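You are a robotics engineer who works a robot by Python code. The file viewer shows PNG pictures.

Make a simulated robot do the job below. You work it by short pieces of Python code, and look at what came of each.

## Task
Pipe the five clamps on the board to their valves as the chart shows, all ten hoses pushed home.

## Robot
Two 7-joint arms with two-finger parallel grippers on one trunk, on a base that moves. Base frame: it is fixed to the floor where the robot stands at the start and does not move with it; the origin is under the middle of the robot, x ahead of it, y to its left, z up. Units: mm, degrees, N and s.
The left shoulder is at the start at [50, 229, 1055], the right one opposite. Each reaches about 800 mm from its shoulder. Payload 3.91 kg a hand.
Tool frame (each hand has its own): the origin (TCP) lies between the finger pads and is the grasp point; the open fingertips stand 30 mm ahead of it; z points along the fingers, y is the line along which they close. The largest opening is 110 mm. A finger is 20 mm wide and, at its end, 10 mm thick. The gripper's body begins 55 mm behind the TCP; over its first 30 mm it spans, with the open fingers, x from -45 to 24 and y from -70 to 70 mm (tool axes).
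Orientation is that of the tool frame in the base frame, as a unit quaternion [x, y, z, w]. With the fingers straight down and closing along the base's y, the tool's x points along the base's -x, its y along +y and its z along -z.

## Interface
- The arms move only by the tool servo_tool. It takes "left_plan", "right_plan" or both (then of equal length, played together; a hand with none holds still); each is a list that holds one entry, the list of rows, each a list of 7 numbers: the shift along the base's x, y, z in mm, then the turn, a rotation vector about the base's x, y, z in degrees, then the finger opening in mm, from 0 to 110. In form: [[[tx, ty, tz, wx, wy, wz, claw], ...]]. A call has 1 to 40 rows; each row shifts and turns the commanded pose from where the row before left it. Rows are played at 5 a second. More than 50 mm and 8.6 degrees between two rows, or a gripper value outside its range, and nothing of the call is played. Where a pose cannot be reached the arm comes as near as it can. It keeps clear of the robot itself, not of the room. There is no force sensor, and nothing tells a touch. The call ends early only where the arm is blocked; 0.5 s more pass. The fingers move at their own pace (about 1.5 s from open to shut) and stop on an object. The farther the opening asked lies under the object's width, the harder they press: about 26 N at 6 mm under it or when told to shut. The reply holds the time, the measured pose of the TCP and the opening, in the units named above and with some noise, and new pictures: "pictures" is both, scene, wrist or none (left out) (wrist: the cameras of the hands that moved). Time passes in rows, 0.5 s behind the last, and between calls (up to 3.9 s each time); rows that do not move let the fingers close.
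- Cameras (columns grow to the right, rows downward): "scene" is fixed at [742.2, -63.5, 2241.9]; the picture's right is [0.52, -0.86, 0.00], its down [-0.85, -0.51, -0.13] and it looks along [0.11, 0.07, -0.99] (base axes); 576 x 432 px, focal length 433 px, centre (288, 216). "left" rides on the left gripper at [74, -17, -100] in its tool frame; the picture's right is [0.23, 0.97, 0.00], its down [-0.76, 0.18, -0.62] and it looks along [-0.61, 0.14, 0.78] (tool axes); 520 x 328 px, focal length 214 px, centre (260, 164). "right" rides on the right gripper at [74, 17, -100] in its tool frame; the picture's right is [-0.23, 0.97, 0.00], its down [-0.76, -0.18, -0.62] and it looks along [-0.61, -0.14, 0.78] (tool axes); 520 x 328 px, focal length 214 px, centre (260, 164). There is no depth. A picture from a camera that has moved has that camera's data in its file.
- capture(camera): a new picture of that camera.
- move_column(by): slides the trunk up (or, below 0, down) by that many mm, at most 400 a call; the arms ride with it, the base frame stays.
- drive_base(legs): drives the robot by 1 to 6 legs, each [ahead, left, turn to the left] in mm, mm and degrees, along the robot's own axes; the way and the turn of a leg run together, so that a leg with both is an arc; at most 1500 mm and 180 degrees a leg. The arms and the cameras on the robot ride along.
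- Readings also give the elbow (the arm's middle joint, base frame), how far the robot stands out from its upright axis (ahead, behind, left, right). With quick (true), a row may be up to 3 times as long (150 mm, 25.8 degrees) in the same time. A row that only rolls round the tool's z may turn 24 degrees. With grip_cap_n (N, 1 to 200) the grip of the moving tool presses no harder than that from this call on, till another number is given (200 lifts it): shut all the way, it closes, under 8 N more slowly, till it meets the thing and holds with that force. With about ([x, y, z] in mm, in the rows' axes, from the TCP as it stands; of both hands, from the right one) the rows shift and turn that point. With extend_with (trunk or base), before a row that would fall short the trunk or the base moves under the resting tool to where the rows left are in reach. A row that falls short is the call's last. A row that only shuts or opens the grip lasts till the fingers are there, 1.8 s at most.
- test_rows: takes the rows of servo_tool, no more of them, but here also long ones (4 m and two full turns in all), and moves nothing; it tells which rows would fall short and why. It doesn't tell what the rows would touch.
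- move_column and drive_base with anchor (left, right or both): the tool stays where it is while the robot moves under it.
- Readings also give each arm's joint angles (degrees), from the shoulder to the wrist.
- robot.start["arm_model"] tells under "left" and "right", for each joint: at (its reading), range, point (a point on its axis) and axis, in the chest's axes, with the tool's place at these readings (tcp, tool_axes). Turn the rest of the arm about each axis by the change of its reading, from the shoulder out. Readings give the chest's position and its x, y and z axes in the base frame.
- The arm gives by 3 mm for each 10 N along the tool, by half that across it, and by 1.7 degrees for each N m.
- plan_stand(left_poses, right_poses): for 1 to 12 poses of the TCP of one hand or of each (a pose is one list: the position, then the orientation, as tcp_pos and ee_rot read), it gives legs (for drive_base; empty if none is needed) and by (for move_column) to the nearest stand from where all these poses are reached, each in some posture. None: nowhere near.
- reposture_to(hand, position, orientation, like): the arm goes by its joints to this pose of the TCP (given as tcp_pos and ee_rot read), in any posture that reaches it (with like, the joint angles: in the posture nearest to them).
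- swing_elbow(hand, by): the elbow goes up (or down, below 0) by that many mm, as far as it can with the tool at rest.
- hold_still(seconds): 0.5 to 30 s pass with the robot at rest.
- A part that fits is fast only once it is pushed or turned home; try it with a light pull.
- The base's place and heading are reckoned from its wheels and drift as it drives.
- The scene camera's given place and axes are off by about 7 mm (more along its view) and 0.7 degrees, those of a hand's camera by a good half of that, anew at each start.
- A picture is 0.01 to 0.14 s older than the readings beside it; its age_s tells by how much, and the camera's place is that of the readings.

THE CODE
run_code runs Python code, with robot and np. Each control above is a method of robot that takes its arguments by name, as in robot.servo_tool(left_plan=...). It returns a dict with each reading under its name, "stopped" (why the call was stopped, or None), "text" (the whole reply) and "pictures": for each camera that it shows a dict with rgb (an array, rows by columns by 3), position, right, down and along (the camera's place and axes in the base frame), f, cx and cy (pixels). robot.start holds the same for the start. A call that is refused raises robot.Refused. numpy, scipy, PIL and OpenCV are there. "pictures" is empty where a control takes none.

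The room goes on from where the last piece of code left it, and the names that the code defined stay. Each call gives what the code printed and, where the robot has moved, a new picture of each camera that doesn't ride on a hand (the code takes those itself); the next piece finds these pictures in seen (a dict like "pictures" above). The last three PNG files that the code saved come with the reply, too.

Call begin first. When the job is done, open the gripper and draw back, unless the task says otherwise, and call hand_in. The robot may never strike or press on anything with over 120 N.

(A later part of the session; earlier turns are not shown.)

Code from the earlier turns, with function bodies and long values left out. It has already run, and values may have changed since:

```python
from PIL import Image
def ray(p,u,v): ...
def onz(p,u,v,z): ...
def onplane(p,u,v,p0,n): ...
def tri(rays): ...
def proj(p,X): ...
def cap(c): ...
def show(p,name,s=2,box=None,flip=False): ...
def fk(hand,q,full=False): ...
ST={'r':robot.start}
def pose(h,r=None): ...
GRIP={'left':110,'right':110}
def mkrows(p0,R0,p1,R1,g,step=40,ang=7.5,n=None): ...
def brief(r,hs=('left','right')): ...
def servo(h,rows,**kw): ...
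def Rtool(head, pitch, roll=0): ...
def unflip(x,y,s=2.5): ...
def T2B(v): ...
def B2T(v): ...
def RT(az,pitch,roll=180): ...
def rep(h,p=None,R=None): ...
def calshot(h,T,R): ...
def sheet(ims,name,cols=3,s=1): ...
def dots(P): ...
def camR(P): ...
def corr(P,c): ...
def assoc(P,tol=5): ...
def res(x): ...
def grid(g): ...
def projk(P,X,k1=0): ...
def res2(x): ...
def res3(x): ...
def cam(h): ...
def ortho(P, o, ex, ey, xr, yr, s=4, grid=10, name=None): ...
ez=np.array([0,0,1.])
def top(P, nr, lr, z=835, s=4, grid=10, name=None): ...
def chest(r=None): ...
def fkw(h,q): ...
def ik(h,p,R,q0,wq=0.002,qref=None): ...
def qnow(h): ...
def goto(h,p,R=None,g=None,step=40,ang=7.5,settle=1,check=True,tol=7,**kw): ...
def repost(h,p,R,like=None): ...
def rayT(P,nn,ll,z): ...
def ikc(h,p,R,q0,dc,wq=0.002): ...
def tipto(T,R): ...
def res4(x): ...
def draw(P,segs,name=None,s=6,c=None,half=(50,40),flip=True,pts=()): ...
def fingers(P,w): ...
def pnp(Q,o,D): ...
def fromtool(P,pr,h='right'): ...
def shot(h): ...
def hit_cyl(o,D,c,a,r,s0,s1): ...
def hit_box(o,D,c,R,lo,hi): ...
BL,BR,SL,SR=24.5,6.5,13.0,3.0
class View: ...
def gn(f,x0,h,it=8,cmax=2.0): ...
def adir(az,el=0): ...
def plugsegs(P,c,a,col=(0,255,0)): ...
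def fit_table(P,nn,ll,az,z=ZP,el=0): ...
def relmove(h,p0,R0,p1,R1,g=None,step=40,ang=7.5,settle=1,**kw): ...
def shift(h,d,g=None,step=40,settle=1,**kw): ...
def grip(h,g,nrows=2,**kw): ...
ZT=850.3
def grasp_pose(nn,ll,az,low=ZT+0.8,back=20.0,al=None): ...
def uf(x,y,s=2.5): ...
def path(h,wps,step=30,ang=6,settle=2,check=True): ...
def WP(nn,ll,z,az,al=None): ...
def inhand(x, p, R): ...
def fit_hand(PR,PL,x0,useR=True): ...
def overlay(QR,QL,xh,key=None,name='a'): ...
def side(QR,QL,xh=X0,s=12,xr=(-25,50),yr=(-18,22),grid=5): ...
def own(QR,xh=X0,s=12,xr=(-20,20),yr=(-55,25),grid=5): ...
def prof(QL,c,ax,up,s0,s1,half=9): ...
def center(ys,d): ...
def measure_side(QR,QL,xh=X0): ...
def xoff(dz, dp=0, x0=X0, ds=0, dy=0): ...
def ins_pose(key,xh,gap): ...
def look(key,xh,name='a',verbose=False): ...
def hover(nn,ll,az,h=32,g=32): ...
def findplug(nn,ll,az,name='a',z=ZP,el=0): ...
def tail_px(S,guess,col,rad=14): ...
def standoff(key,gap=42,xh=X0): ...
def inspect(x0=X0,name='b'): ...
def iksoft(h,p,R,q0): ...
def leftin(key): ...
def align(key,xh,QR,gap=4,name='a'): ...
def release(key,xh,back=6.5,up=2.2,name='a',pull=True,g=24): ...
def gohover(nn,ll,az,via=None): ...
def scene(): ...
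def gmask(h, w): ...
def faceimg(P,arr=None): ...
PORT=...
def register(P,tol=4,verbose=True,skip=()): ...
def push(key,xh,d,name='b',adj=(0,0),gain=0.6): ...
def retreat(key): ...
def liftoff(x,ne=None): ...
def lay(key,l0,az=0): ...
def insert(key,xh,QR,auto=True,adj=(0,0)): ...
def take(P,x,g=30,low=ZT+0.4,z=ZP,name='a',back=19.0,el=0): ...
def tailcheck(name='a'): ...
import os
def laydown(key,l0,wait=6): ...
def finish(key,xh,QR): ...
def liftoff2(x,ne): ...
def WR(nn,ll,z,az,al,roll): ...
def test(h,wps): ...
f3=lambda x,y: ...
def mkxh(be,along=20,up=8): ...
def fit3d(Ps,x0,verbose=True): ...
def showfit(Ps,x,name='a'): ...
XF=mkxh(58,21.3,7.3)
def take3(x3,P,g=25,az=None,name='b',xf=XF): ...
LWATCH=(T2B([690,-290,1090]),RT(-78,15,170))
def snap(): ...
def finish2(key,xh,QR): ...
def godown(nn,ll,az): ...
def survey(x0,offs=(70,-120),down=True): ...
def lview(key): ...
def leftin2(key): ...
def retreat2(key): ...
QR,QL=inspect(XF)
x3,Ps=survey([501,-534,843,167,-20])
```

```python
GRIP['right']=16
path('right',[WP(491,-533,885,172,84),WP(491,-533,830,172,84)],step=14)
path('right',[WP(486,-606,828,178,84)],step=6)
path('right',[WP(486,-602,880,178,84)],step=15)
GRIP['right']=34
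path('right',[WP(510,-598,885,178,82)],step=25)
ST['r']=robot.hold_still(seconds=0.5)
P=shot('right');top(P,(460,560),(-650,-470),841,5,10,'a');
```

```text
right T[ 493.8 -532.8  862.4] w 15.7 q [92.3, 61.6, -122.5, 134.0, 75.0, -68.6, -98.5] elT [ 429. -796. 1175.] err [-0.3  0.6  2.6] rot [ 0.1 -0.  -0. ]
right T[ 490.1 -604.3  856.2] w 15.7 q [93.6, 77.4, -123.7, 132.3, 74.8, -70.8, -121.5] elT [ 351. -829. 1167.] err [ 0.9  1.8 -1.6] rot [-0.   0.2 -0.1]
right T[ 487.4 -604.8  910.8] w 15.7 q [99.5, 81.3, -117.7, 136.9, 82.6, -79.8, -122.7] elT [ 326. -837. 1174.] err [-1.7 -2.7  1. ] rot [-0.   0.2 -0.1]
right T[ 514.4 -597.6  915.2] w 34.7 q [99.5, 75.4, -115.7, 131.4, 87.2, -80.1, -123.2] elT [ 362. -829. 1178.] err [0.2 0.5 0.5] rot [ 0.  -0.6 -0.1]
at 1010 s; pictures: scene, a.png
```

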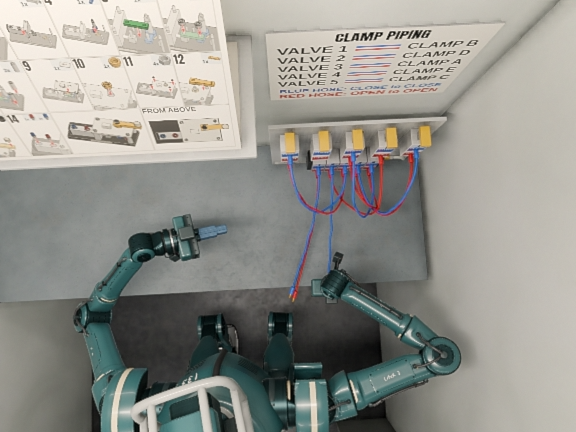

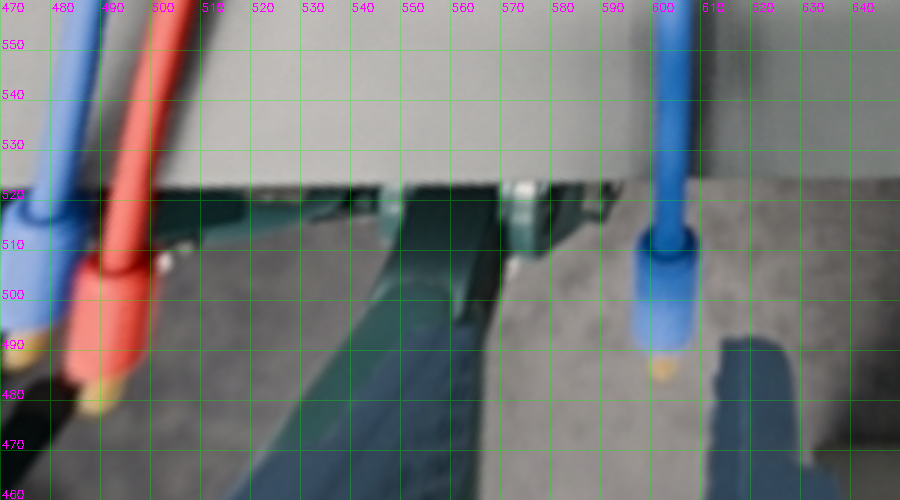

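```python
x3,Ps=survey([496,-603,841,177,-22],down=False);os.rename('a.png','fit.png');Image.open('fit.png').save('fit.png')
assert abs(x3[0]-496)<4 and abs(x3[1]+603)<5 and abs(x3[4]+22)<7
take3(x3,Ps[-1],g=24)
ims=[]
path('right',[WP(517,-603,950,175,76),WP(545,-603,1040,160,68)],step=18);ims.append(snap())
path('right',[WP(590,-610,1090,120,58),WP(630,-635,1120,75,55)],step=18,ang=6);ims.append(snap())
path('right',[WP(685,-705,1135,25,56),WP(750,-746,1140,0,58)],step=15,ang=6);ims.append(snap())
sheet(ims,'a',3,1.5)
```

```text
right T[ 515.2 -602.1  915.5] w 34.7 q [99.4, 76.1, -115.7, 130.6, 87.7, -80.4, -124.0] elT [ 357. -831. 1178.] err [1.  1.1 0.8] rot [0.  0.2 0.1]
fit3d [ 495.21 -602.8   841.1   175.49  -22.7 ] 0.33
refit [-0.27  0.24] 0.35
at grasp err [ 0.41 -0.56 -0.7 ]
width 11.5
right T[ 555.  -606.6 1069.2] w 11.5 q [107.7, 70.0, -99.1, 112.6, 118.2, -104.2, -114.8] elT [ 386. -817. 1218.] err [-0.5  0.3  1.4] rot [ 0.1 -0.4 -0.1]
right T[ 626.7 -653.4 1142.5] w 11.5 q [113.4, 81.8, -93.6, 101.0, 125.7, -87.1, -51.4] elT [ 325. -835. 1201.] err [ 1.1 -1.8 -2.1] rot [0.2 0.1 0.1]
right T[ 732.5 -745.8 1165.4] w 11.5 q [115.3, 73.9, -94.1, 93.5, 87.7, -79.6, 19.5] elT [ 363. -826. 1223.] err [-1.6  0.2 -0. ] rot [-0.1 -0.1 -0.1]
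at 1027 s; pictures: scene, fit.png, b.png, a.png
```

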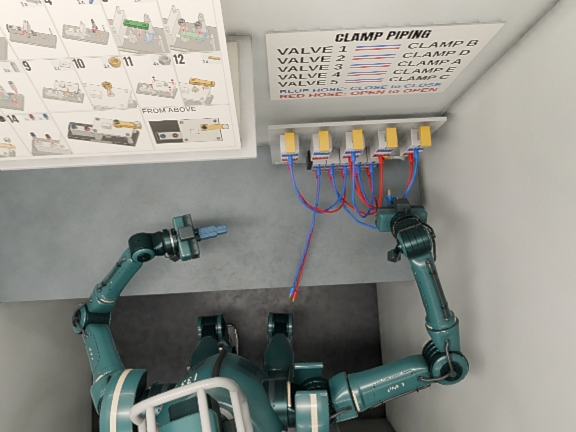

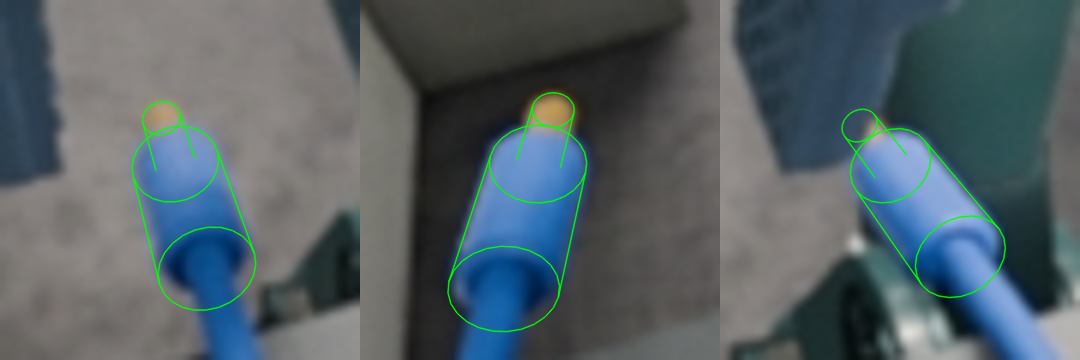

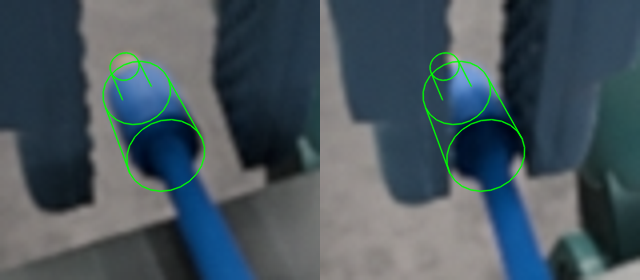

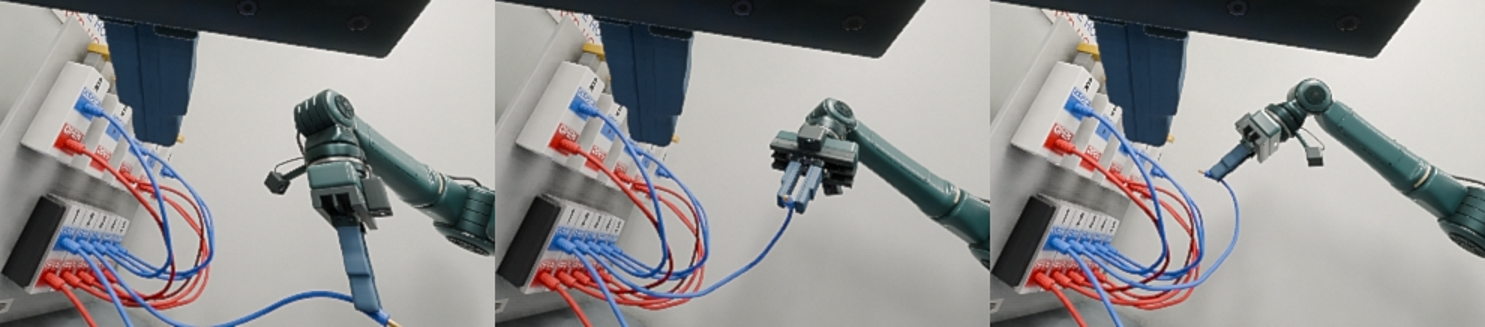

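```python
path('right',[standoff('Db',42,XF)],step=12)
leftin2('Db')
QR,QL=inspect(XF)
```

```text
right T[ 800.7 -746.1 1146.4] w 11.5 q [109.1, 63.3, -93.9, 78.0, 88.1, -73.7, 14.2] elT [ 414. -798. 1228.] err [0.8 0.4 1.1] rot [-0.1  0.1 -0.1]
left T[ 782.  -560.9 1196.9] w 0.0 q [87.3, -18.5, -50.6, 44.4, 74.4, -58.3, -8.6] elT [ 560. -188. 1176.] err [-3.  -0.9  1.9] rot [ 0.1 -0.2 -0.3]
reg left 17 [ 1.71 -0.06  0.01] [0.   0.02 0.01] med px 0.11
reg right 20 [ 0.63  0.29 -0.08] [ 0.05  0.24 -0.1 ] med px 0.19
side (stem, hose): ((-0.8999999999999652, 4.6000000000000005), (-3.8999999999999546, 4.6000000000000005))
at 1032 s; pictures: scene, b.png
```

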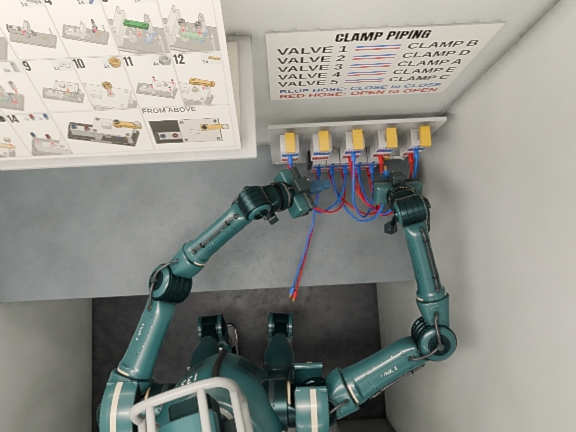

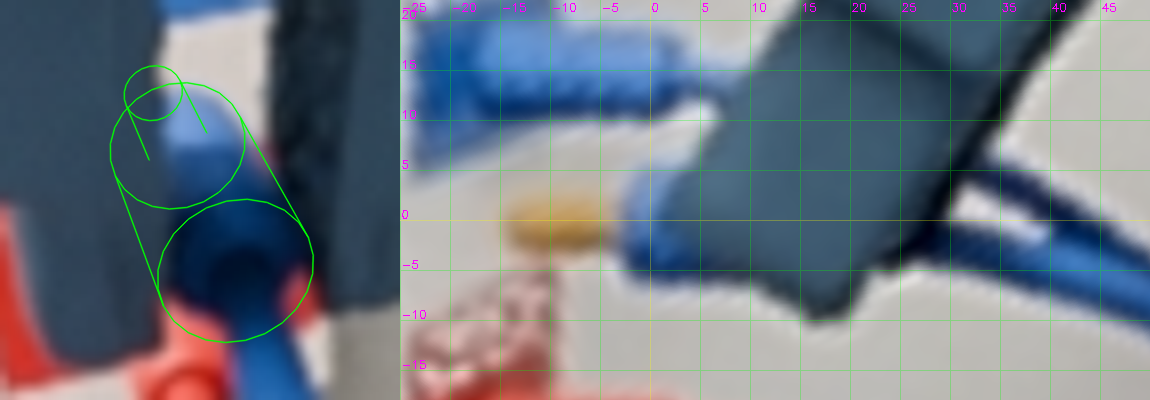

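```python
finish2('Db',xoff(-0.4,dp=1.0,ds=0.2,x0=XF),QR)
```

```text
Db tip rel port: depth -3.8 left -0.1 up 0.2 axis yaw -0.1 pitch 0.2
Db tip rel port: depth 2.5 left 0.3 up 0.2 axis yaw -0.1 pitch 0.1
Db tip rel port: depth 12.0 left 0.4 up 0.1 axis yaw -0.2 pitch -0.2
Db tip rel port: depth 12.4 left 0.6 up -0.2 axis yaw -0.0 pitch 0.3
Db tip rel port: depth 12.4 left 0.6 up -0.1 axis yaw -0.1 pitch 0.5
True
left T[ 692.8 -287.1 1092.6] w 0.0 q [43.3, 31.9, -35.4, 109.4, 91.4, -54.1, -20.0] elT [470.  79. 997.] err [2.8 2.9 2.6] rot [-0.   0.3  0.2]
right T[ 640.5 -745.8 1234.2] w 23.7 q [123.5, 83.5, -84.6, 105.6, 91.0, -93.9, 21.4] elT [ 309. -838. 1213.] err [-2.3 -0.2 -0.4] rot [-0.2  0.   0.3]
at 1046 s; pictures: scene, seat.png, b.png
```

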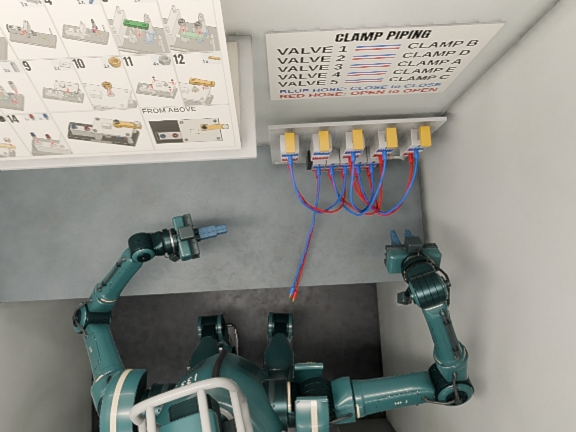

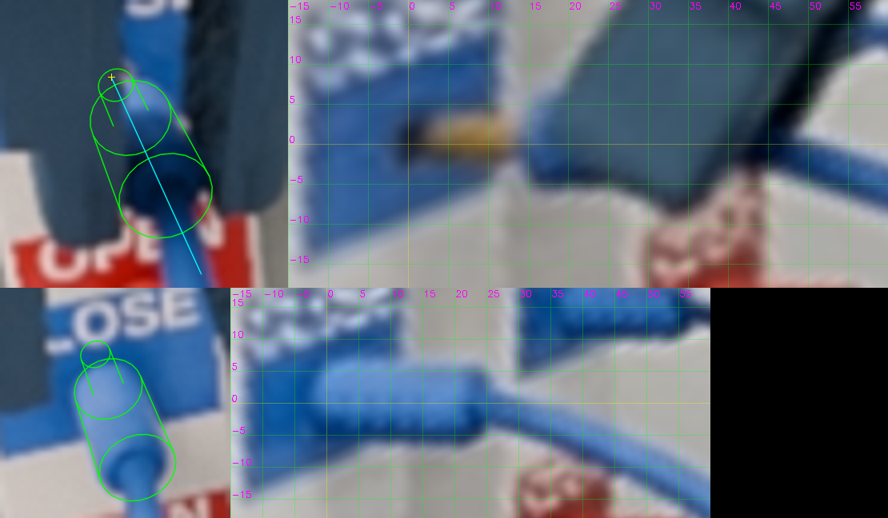

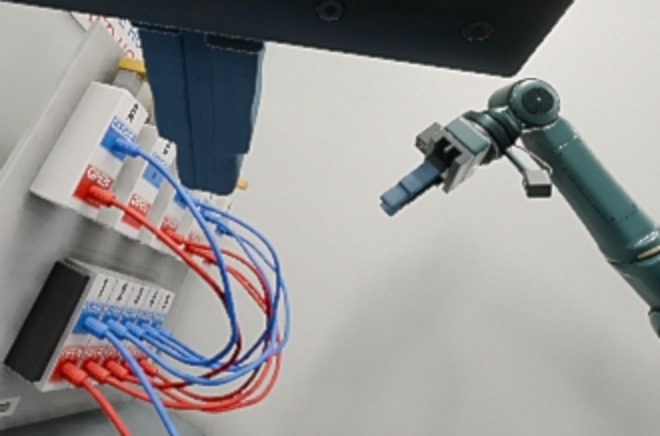

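```python
print({k:np.round(B2T(v),1) for k,v in PORT.items()})
```

```text
{'1r': array([ 881.8, -581.7,  923.9]), '1b': array([ 881.8, -581.7,  965.9]), 'Ar': array([ 880.9, -493.7, 1073.9]), 'Ab': array([ 880.9, -493.7, 1121.9]), '2r': array([ 882.3, -621.7,  923.9]), '2b': array([ 882.3, -621.7,  965.9]), 'Br': array([ 881.8, -577.7, 1073.9]), 'Bb': array([ 881.8, -577.7, 1121.9]), '3r': array([ 882.7, -661.7,  923.9]), '3b': array([ 882.7, -661.7,  965.9]), 'Cr': array([ 882.7, -661.7, 1073.9]), 'Cb': array([ 882.7, -661.7, 1121.9]), '4r': array([ 883.1, -701.7,  923.9]), '4b': array([ 883.1, -701.7,  965.9]), 'Dr': array([ 883.6, -745.7, 1073.9]), 'Db': array([ 883.6, -745.7, 1121.9]), '5r': array([ 883.5, -741.7,  923.9]), '5b': array([ 883.5, -741.7,  965.9]), 'Er': array([ 884.4, -829.7, 1073.9]), 'Eb': array([ 884.4, -829.7, 1121.9])}
at 1046 s; pictures: none, as the robot has not moved
```

```python
GRIP['right']=16
godown(485,-490,168)
P=shot('right')
im=top(P,(440,580),(-560,-420),z=838,s=6,grid=10,name='a.png')
Image.fromarray(P['rgb']).resize((1040,656),Image.BICUBIC).save('b.png')
```

```text
right T[ 491.  -490.   907.3] w 15.6 q [93.9, 55.8, -113.1, 136.7, 85.0, -74.4, -88.4] elT [ 457. -778. 1176.] err [ 2.   0.9 -2.4] rot [ 0.1  0.  -0.2]
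at 1051 s; pictures: scene, a.png.png, b.png
```

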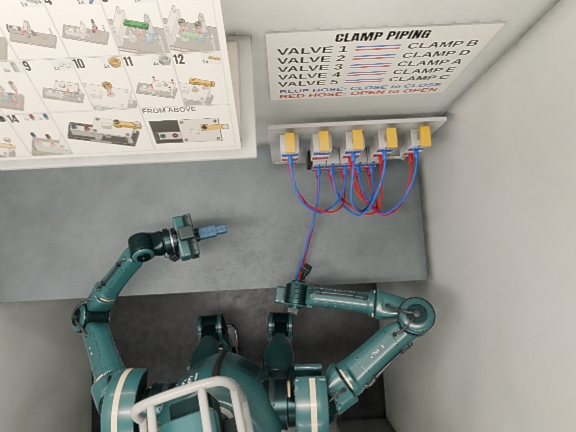

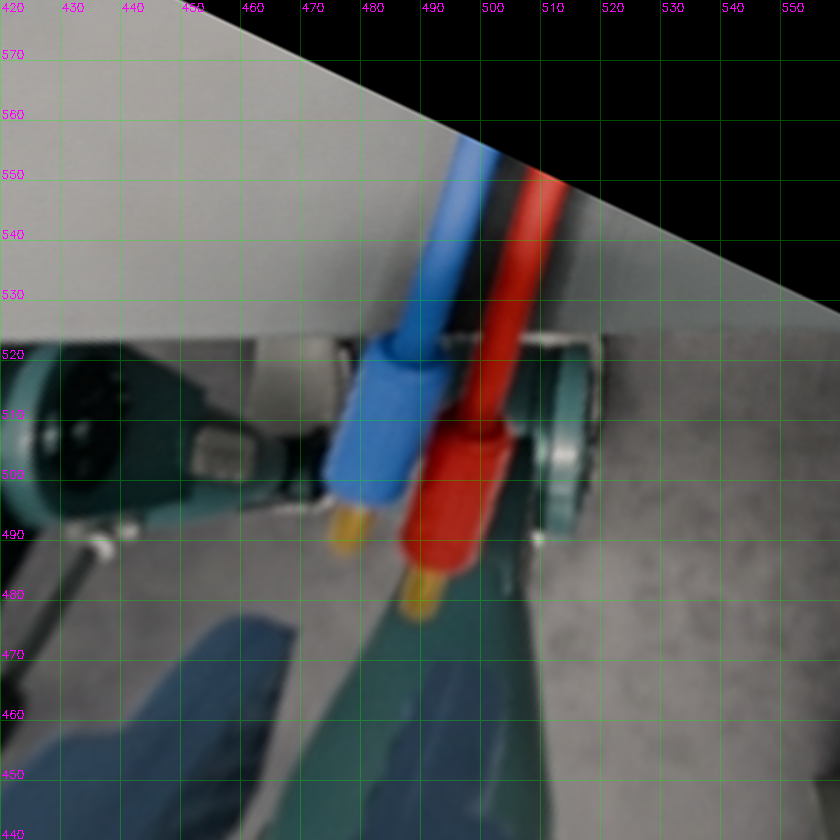

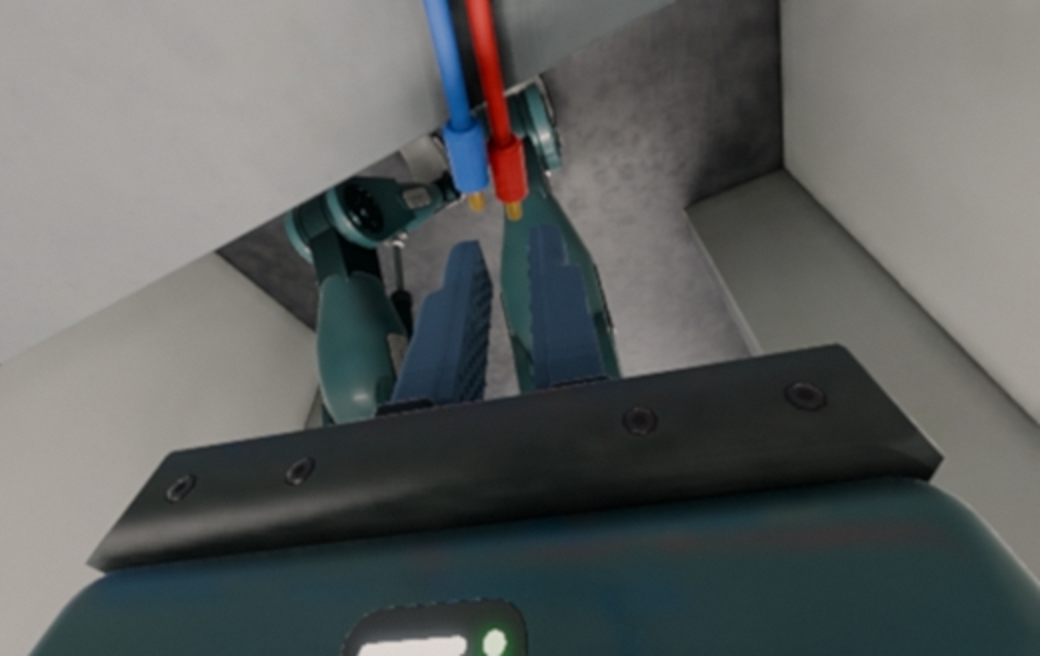

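```python
Ps=[shot('right')]
lat=np.cross(ez,-adir(166))
for o in (60,-120):
    shift('right',lat*o,step=25,settle=2);Ps.append(shot('right'))
shift('right',lat*60,step=25,settle=2)
xr=fit3d(Ps,[489,-492.5,841,165,-12]);xb=fit3d(Ps,[500,-480.5,843,163,-12])
sheet([draw(P,plugsegs(P,T2B(xr[:3]),adir(xr[3],xr[4]))+plugsegs(P,T2B(xb[:3]),adir(xb[3],xb[4]),(255,255,0)),None,7,half=(30,30)) for P in Ps],'a',3)
for x in (xr,xb): print('tip',B2T(T2B(x[:3])+adir(x[3],x[4])*SL))
print(SL,SR,BL,BR)
```

```text
fit3d [ 492.53 -494.46  844.49  161.63  -13.46] 0.69
fit3d [ 505.85 -484.91  850.42  158.06  -14.25] 0.58
tip [ 480.53 -490.47  841.46]
tip [ 494.16 -480.2   847.22]
13.0 3.0 24.5 6.5
at 1055 s; pictures: scene, a.png
```

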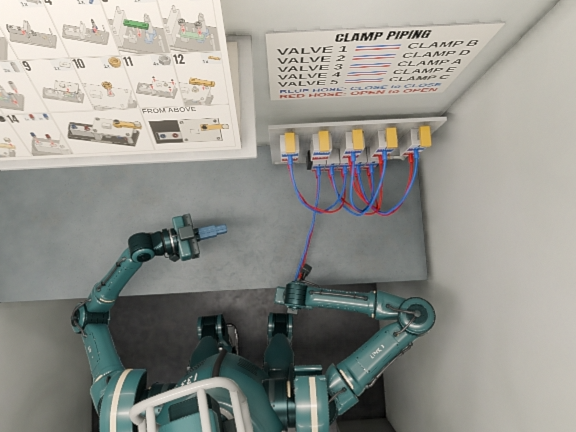

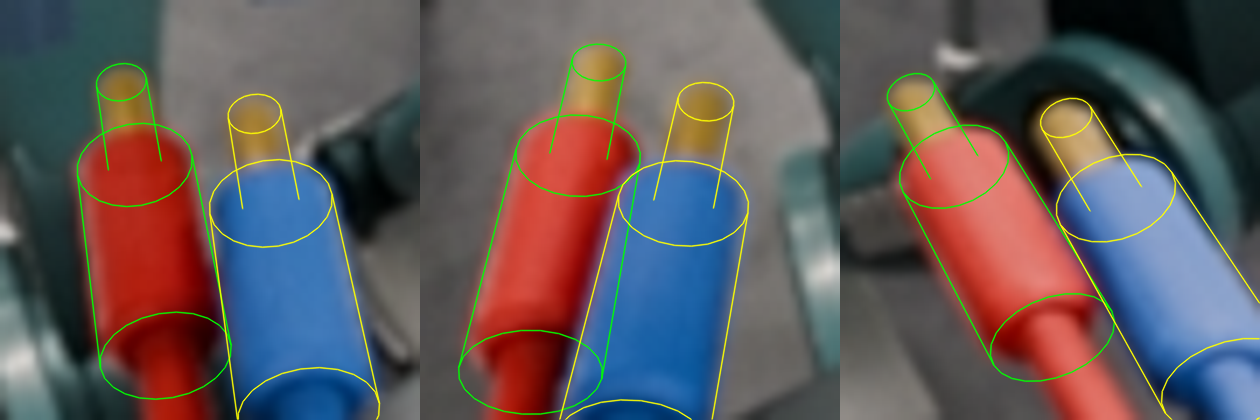

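```python
GRIP['right']=16
path('right',[WP(477,-490.5,865,170,84)],step=15)
P=shot('right');print(B2T(P['tp']+30*P['tR'][:,2]))
e=B2T(P['tp']+30*P['tR'][:,2])-np.array([477,-490.5,865])
shift('right',-T2B([e[0],e[1],0])*0.7-ez*(865+e[2]-828),step=8,settle=2)
P=shot('right');print(B2T(P['tp']+30*P['tR'][:,2]))
show(P,'a',3,box=(180,40,360,200))
```

```text
right T[ 480.5 -493.   895. ] w 15.6 q [88.9, 56.2, -113.0, 138.5, 77.1, -74.6, -87.3] elT [ 451. -780. 1167.] err [ 0.4 -2.   0.2] rot [-0.  -0.4  0.2]
[ 476.78 -492.41  864.66]
[ 477.7 -491.2  827.9]
at 1057 s; pictures: scene, a.png
```

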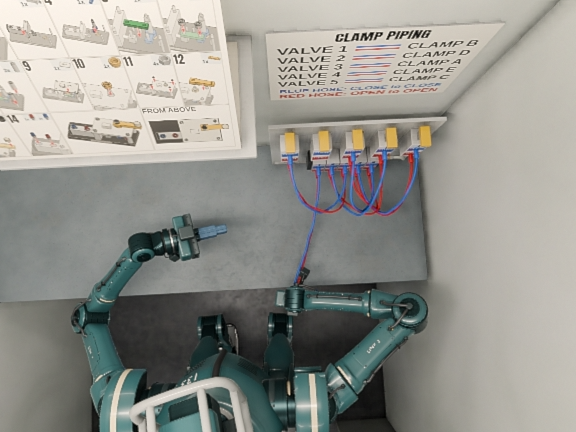

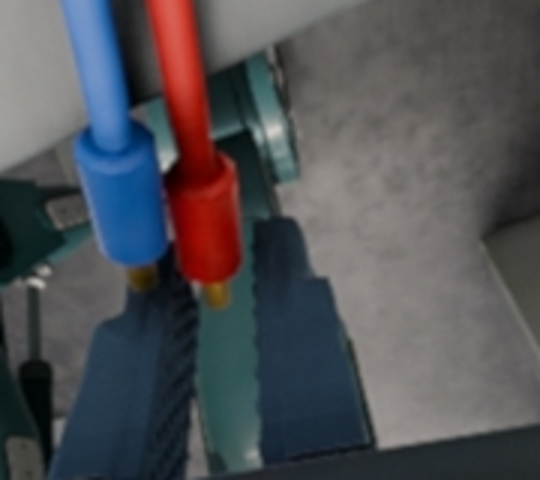

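```python
shift('right',T2B([0,-3,-4]),step=4,settle=0)
shift('right',T2B([-4,-20,0]),step=4,settle=1)
P1=shot('right')
shift('right',T2B([-3,-22,0]),step=4,settle=1)
P2=shot('right');print(B2T(P2['tp']+30*P2['tR'][:,2]))
sheet([P1['rgb'][20:200,150:360],P2['rgb'][20:200,150:360]],'a',2,3)
```

```text
[ 471.55 -537.3   824.3 ]
at 1062 s; pictures: scene, a.png
```

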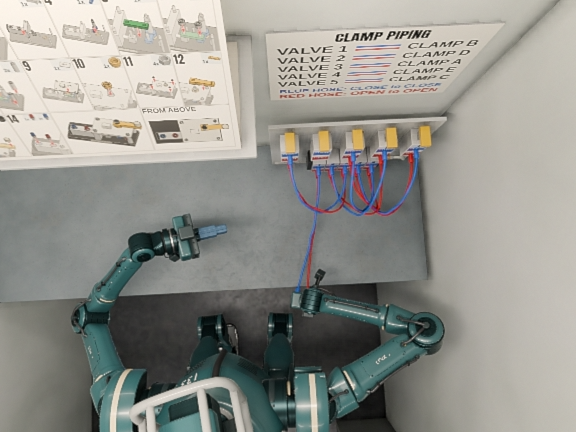

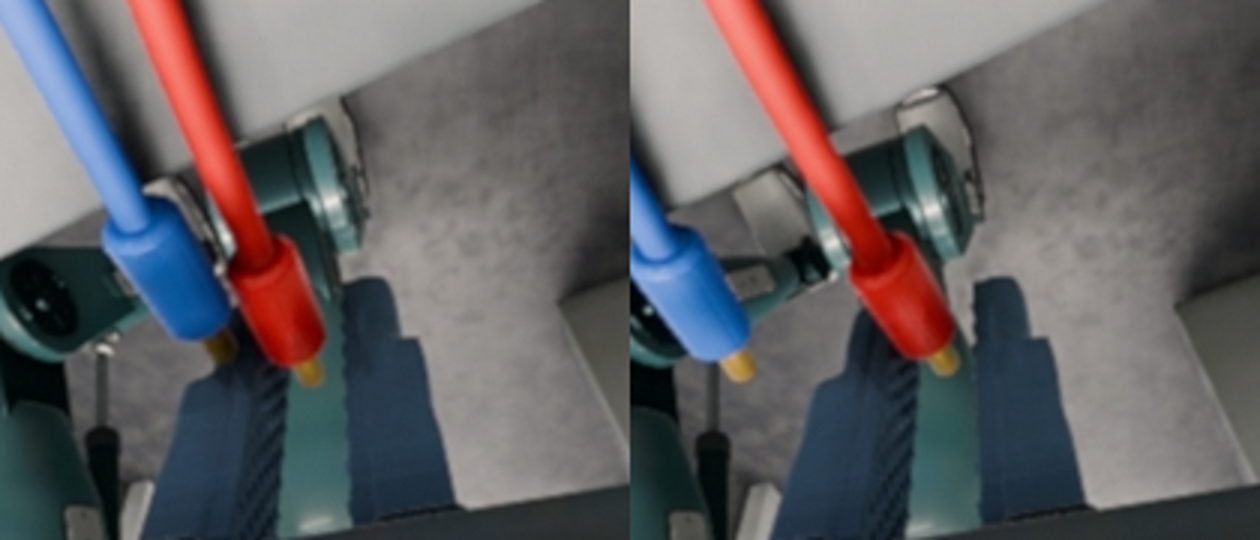

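```python
shift('right',T2B([-2,-36,0]),step=4,settle=1)
P1=shot('right')
shift('right',T2B([0,4,0]),step=2,settle=1)
P2=shot('right');print(B2T(P2['tp']+30*P2['tR'][:,2]))
sheet([P1['rgb'][0:200,100:360],P2['rgb'][0:200,100:360]],'a',2,2.5)
```

```text
[ 469.16 -568.74  823.71]
at 1066 s; pictures: scene, a.png
```

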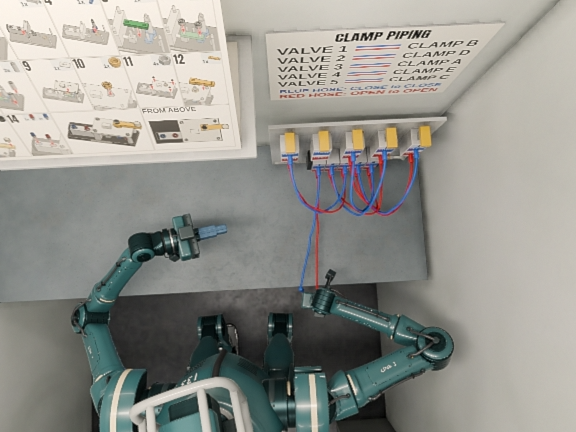

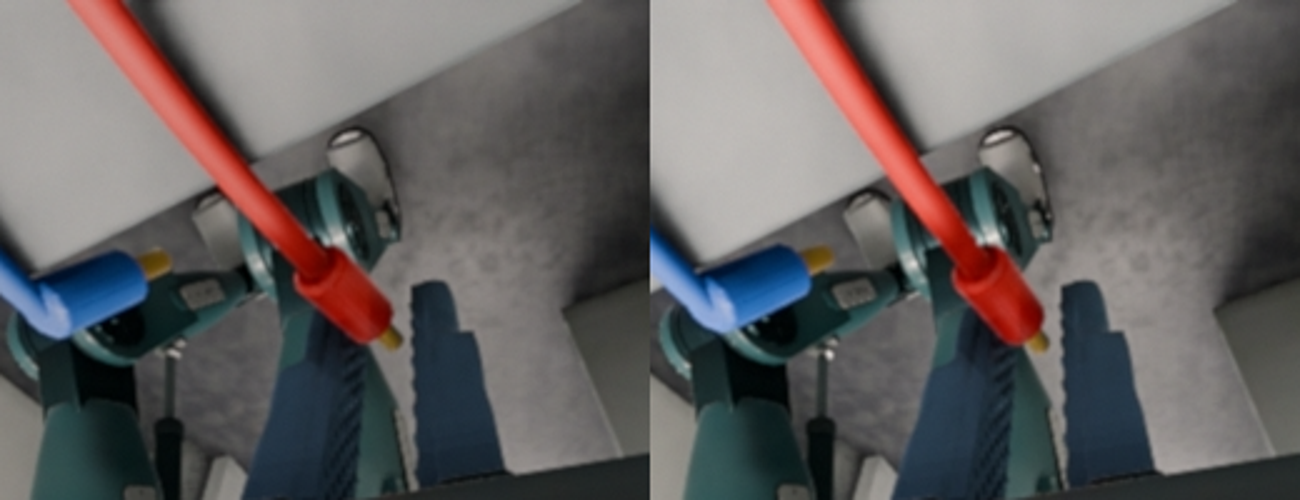

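```python
grip('right',24,2)
shift('right',T2B([-6,0,20]),step=5,settle=0)
shift('right',T2B([6,0,40]),step=12,settle=1)
P=shot('right')
im=top(P,(440,580),(-620,-480),z=842,s=6,grid=10,name='a')
Image.fromarray(P['rgb']).resize((1040,656),Image.BICUBIC).save('b.png')
```

```text
at 1069 s; pictures: scene, a.png, b.png
```

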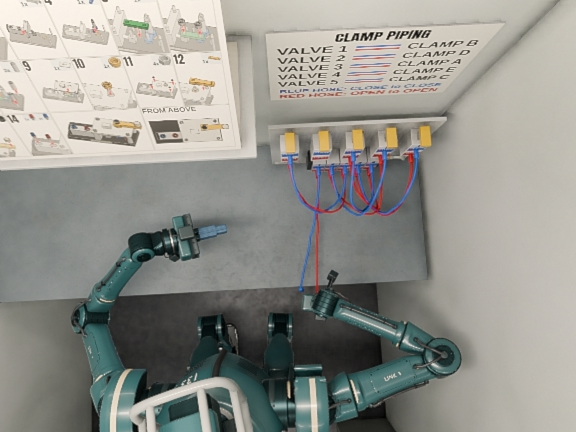

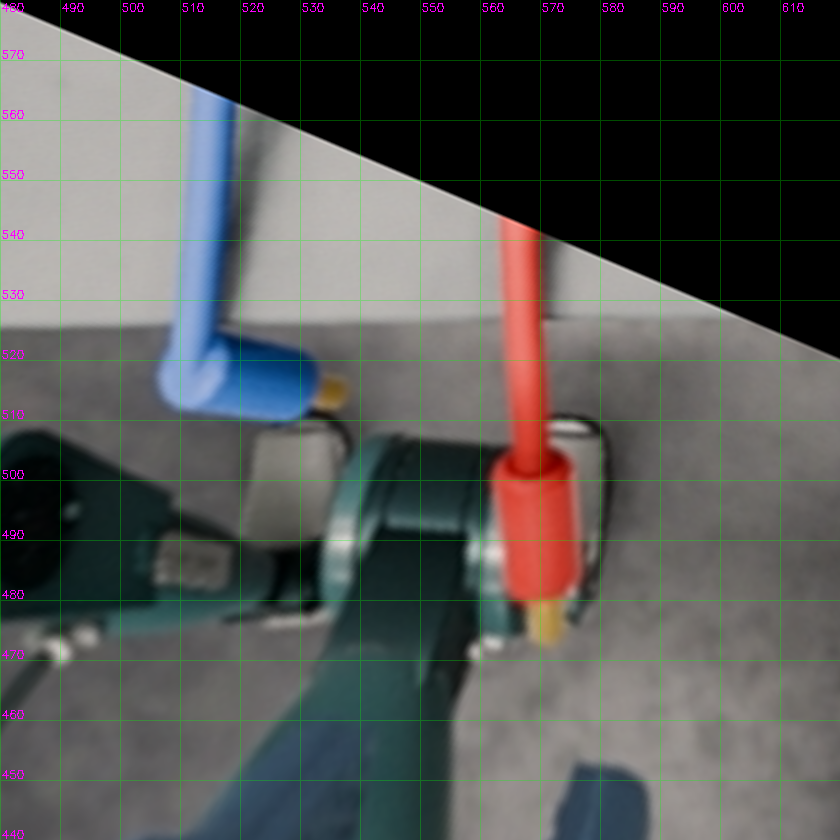

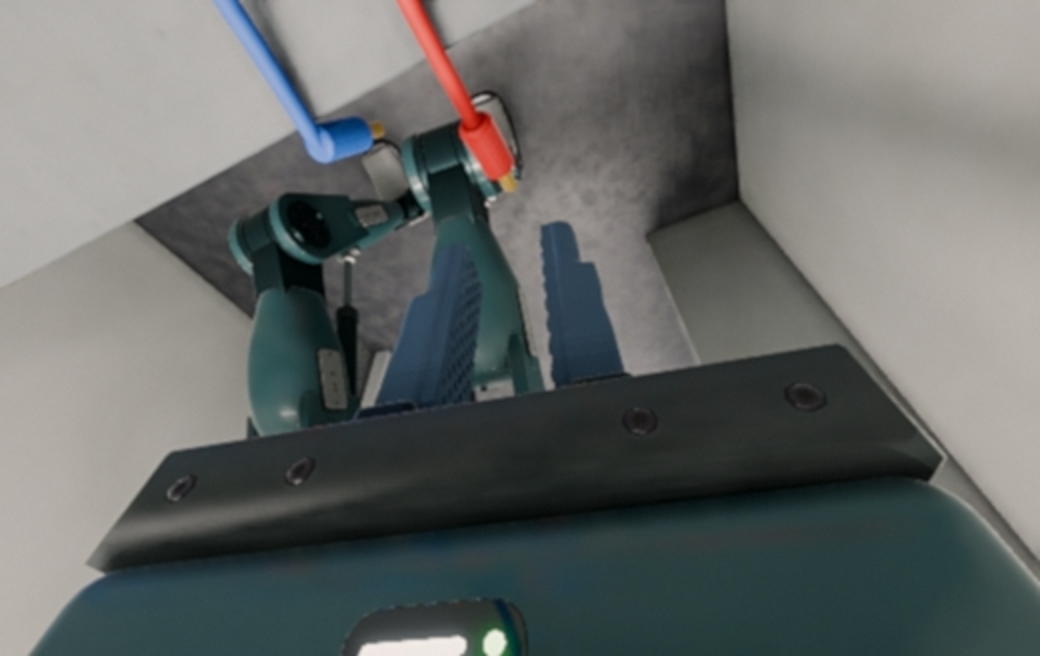

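```python
x3,Ps=survey([483,-570,840,184,-15],down=False)
```

```text
right T[ 501.7 -571.4  916.4] w 33.6 q [94.9, 71.3, -113.6, 134.2, 84.8, -79.3, -118.8] elT [ 384. -821. 1185.] err [ 0.5 -1.4  1.7] rot [-0.  -0.1 -0. ]
fit3d [ 481.97 -569.29  837.93  179.86  -21.3 ] 0.33
at 1073 s; pictures: scene, a.png
```

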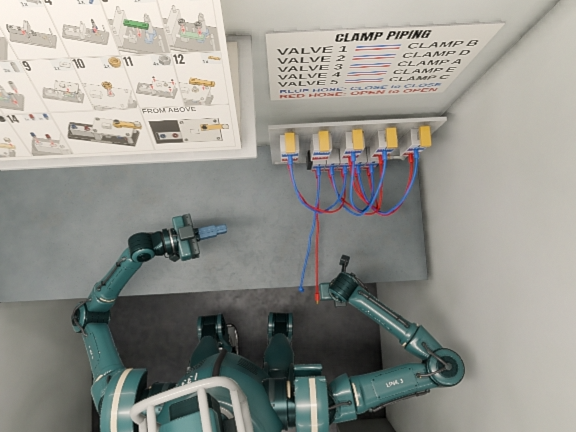

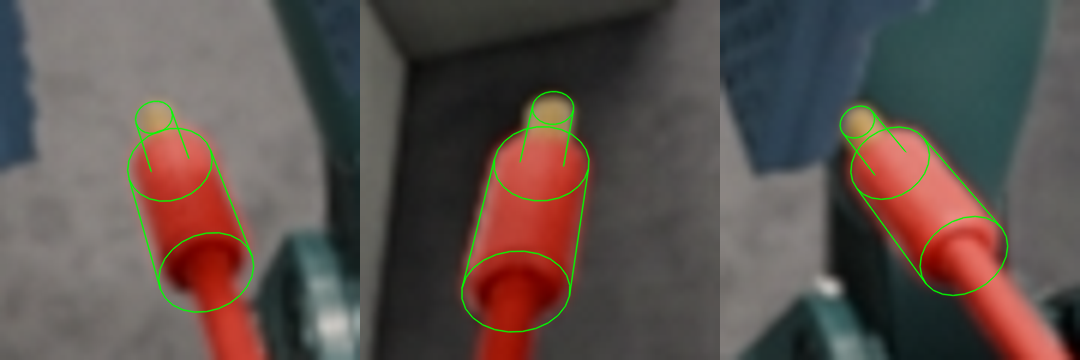

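```python
take3(x3,Ps[-1],g=24)
```

```text
refit [-0.03  1.13] 0.4
at grasp err [-0.73 -1.21  0.47]
width 11.6
at 1078 s; pictures: scene, b.png
```

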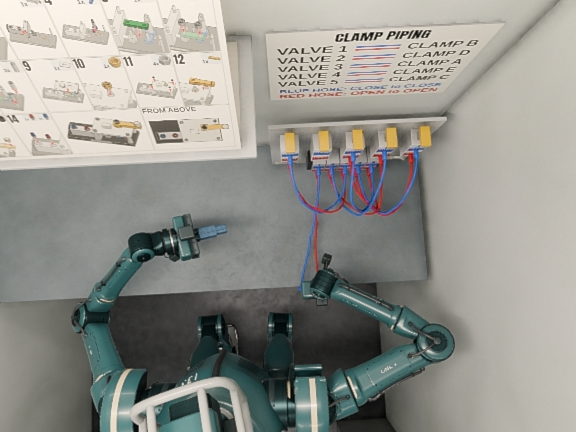

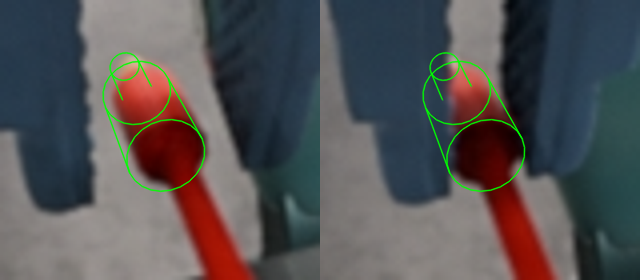

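```python
path('right',[WP(515,-585,950,175,76),WP(545,-600,1040,160,68)],step=18)
a=snap()
path('right',[WP(590,-615,1080,120,58),WP(630,-610,1110,75,55)],step=18,ang=6)
b=snap()
sheet([a,b],'a',2,1.3)
```

```text
right T[ 555.3 -602.4 1068.1] w 11.6 q [110.0, 68.8, -100.4, 112.3, 119.6, -104.4, -113.9] elT [ 388. -817. 1215.] err [-0.3  1.4  0.3] rot [-0.1 -0.3 -0. ]
right T[ 627.9 -627.8 1133.6] w 11.6 q [111.5, 81.0, -93.7, 105.0, 124.7, -82.7, -48.4] elT [ 326. -837. 1206.] err [ 2.3 -1.2 -1. ] rot [ 0.3 -0.   0.2]
at 1084 s; pictures: scene, a.png
```

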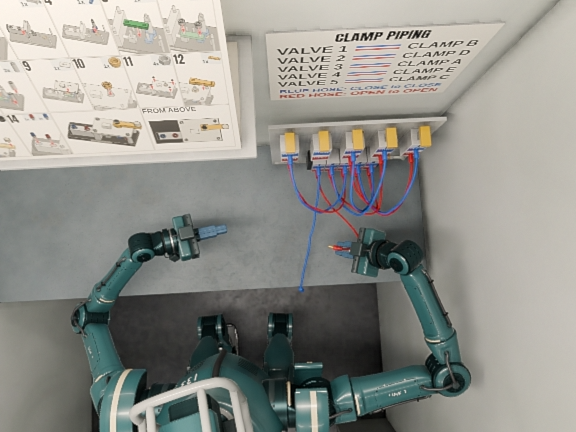

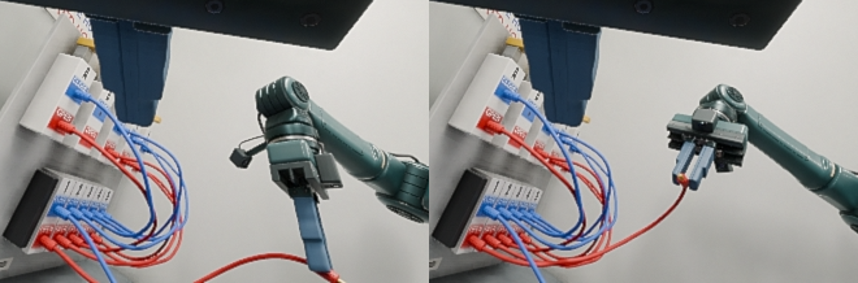

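```python
path('right',[WP(685,-595,1120,25,56),WP(745,-580,1112,0,58)],step=15,ang=6)
a=snap()
P=shot('right')
sheet([a,P['rgb']],'a',2,1.3)
```

```text
right T[ 728.1 -578.5 1138.9] w 11.6 q [114.5, 60.1, -97.3, 110.0, 81.8, -78.1, 50.9] elT [ 420. -793. 1247.] err [-1.   1.5  1.5] rot [ 0.2 -0.  -0.3]
Traceback (most recent call last):
  File "code145", line 4, in <module>
    sheet([a,P['rgb']],'a',2,1.3)
    ~~~~~^^^^^^^^^^^^^^^^^^^^^^^^
  File "code10", line 18, in sheet
    for i,a in enumerate(ims): M[i//cols*h:i//cols*h+a.shape[0],i%cols*w:i%cols*w+a.shape[1]]=a
                               ~^^^^^^^^^^^^^^^^^^^^^^^^^^^^^^^^^^^^^^^^^^^^^^^^^^^^^^^^^^^^^
ValueError: could not broadcast input array from shape (328,520,3) into shape (218,330,3)
at 1087 s; pictures: scene
```

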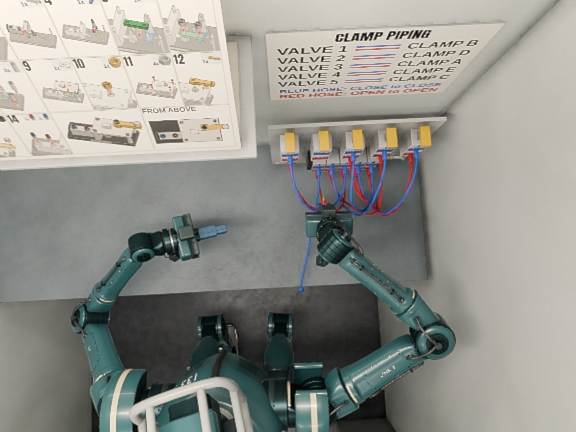

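```python
Image.fromarray(a).resize((990,654),Image.BICUBIC).save('a.png')
Image.fromarray(P['rgb']).resize((1040,656),Image.BICUBIC).save('b.png')
```

```text
at 1087 s; pictures: a.png, b.png
```

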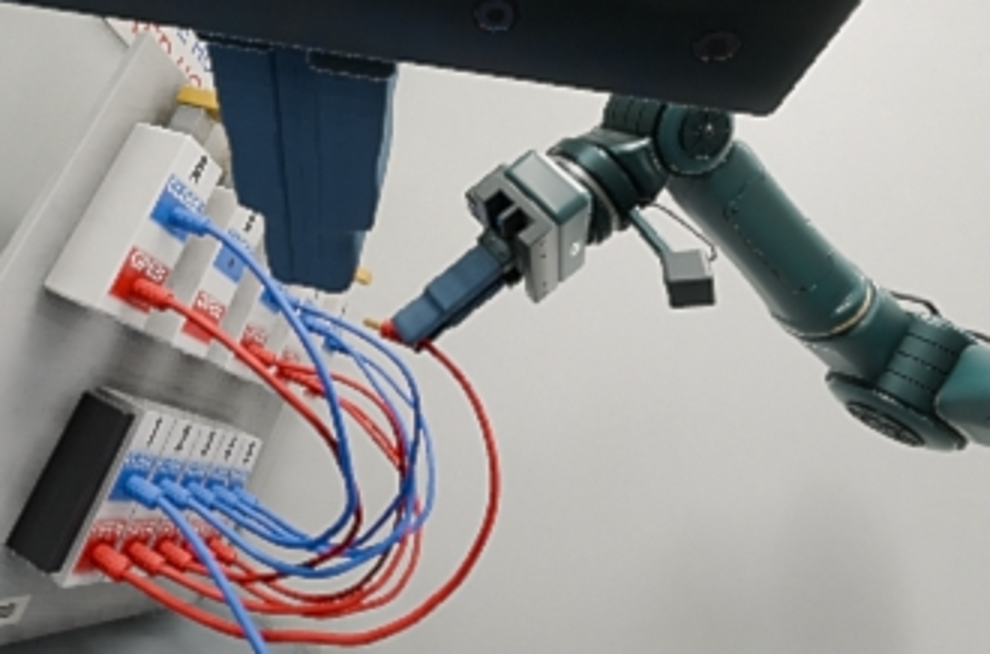

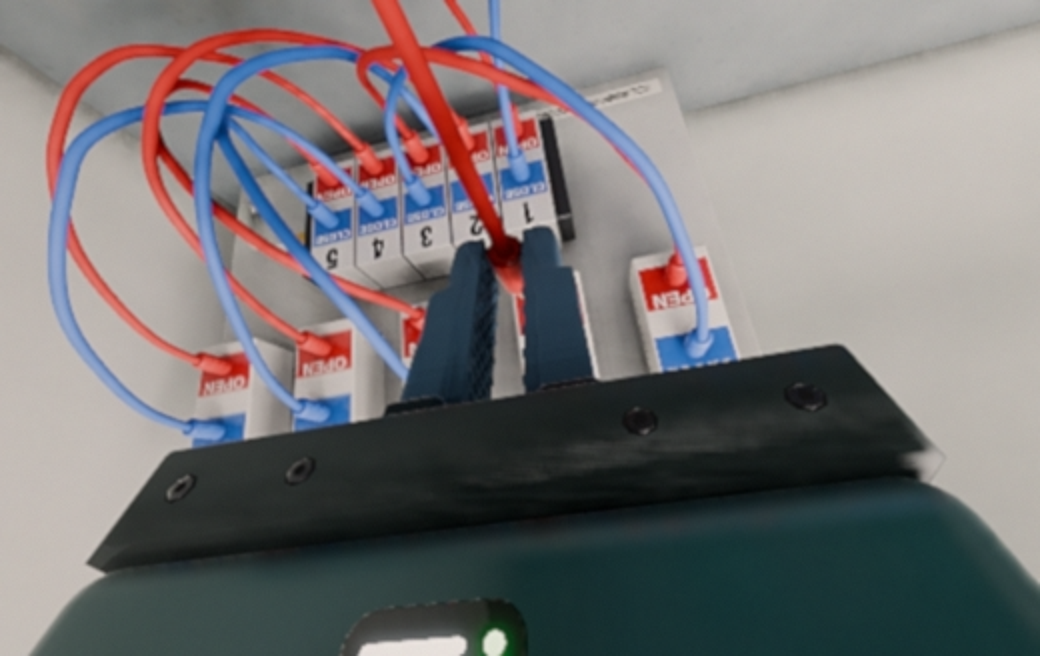

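```python
path('right',[WP(790,-578,1095,0,58),standoff('Br',42,XF)],step=12)
leftin2('Br')
QR,QL=inspect(XF)
Image.fromarray(QL['rgb']).resize((1040,656),Image.BICUBIC).save('a.png')
```

```text
right T[ 798.8 -579.9 1096.6] w 11.6 q [107.5, 52.1, -100.0, 95.3, 79.1, -69.5, 44.5] elT [ 465. -766. 1237.] err [ 0.7 -1.3 -0.7] rot [-0.2  0.2  0.4]
left T[ 785.5 -414.9 1178.2] w 0.0 q [76.8, 6.6, -49.0, 75.1, 78.4, -65.5, -4.9] elT [ 575.  -53. 1125.] err [ 0.5 -2.2  0.2] rot [ 0.  -0.1 -0.3]
reg left 6 [0.64 0.7  0.02] [-0.02 -0.04  0.02] med px 0.25
reg right 11 [-0.48  0.65 -0.44] [0.   0.18 0.08] med px 0.1
side (stem, hose): ((-0.39999999999996705, 7.6000000000000005), (-3.2999999999999567, 5.0))
at 1093 s; pictures: scene, b.png, a.png
```

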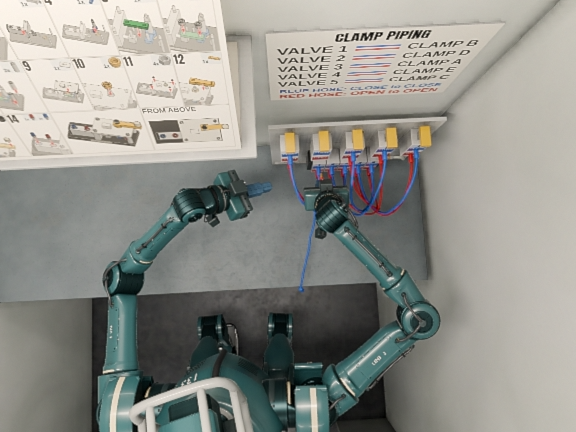

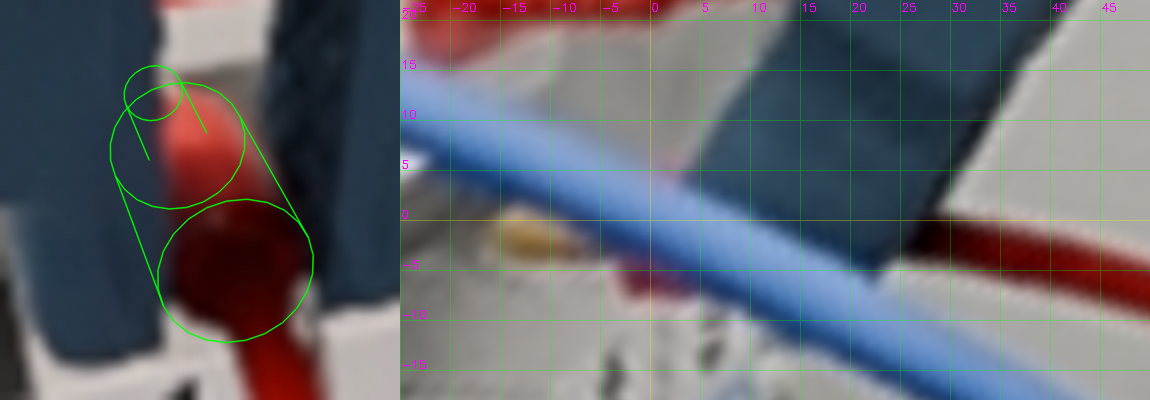

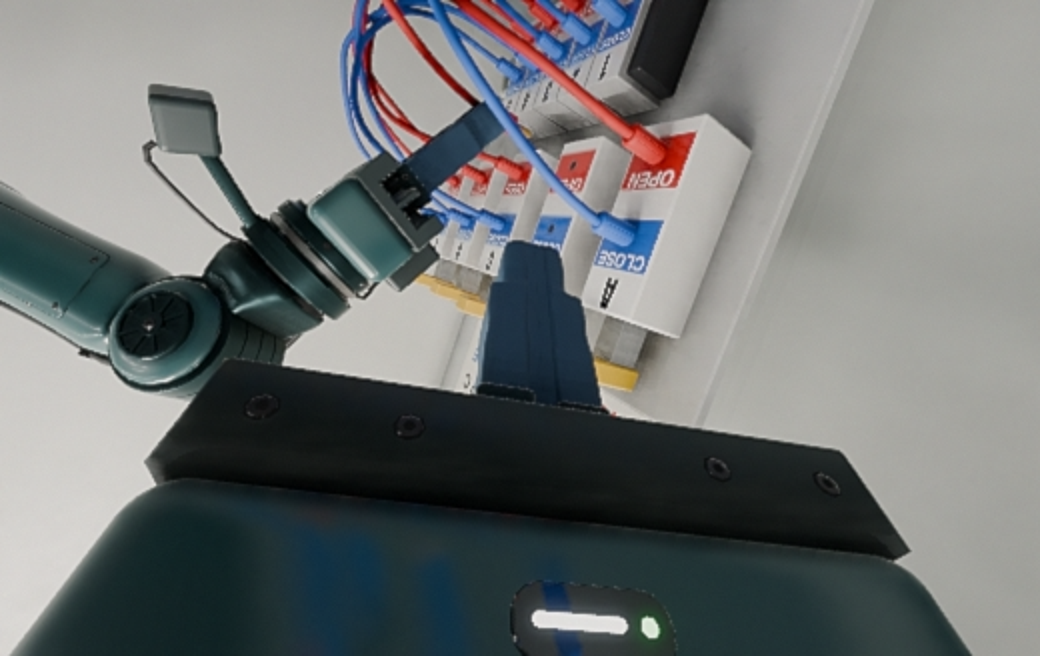

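```python
shift('left',-ez*22,step=12,settle=2)
QR,QL=inspect(XF)
```

```text
reg left 3 [ 0.39  0.79 -0.02] [ 0.06 -0.02  0.05] med px 0.14
reg right 11 [-0.43  0.59 -0.54] [0.   0.18 0.08] med px 0.1
side (stem, hose): ((3.1530333899354446e-14, 6.4), (-2.9999999999999574, 4.4))
at 1098 s; pictures: scene, b.png
```

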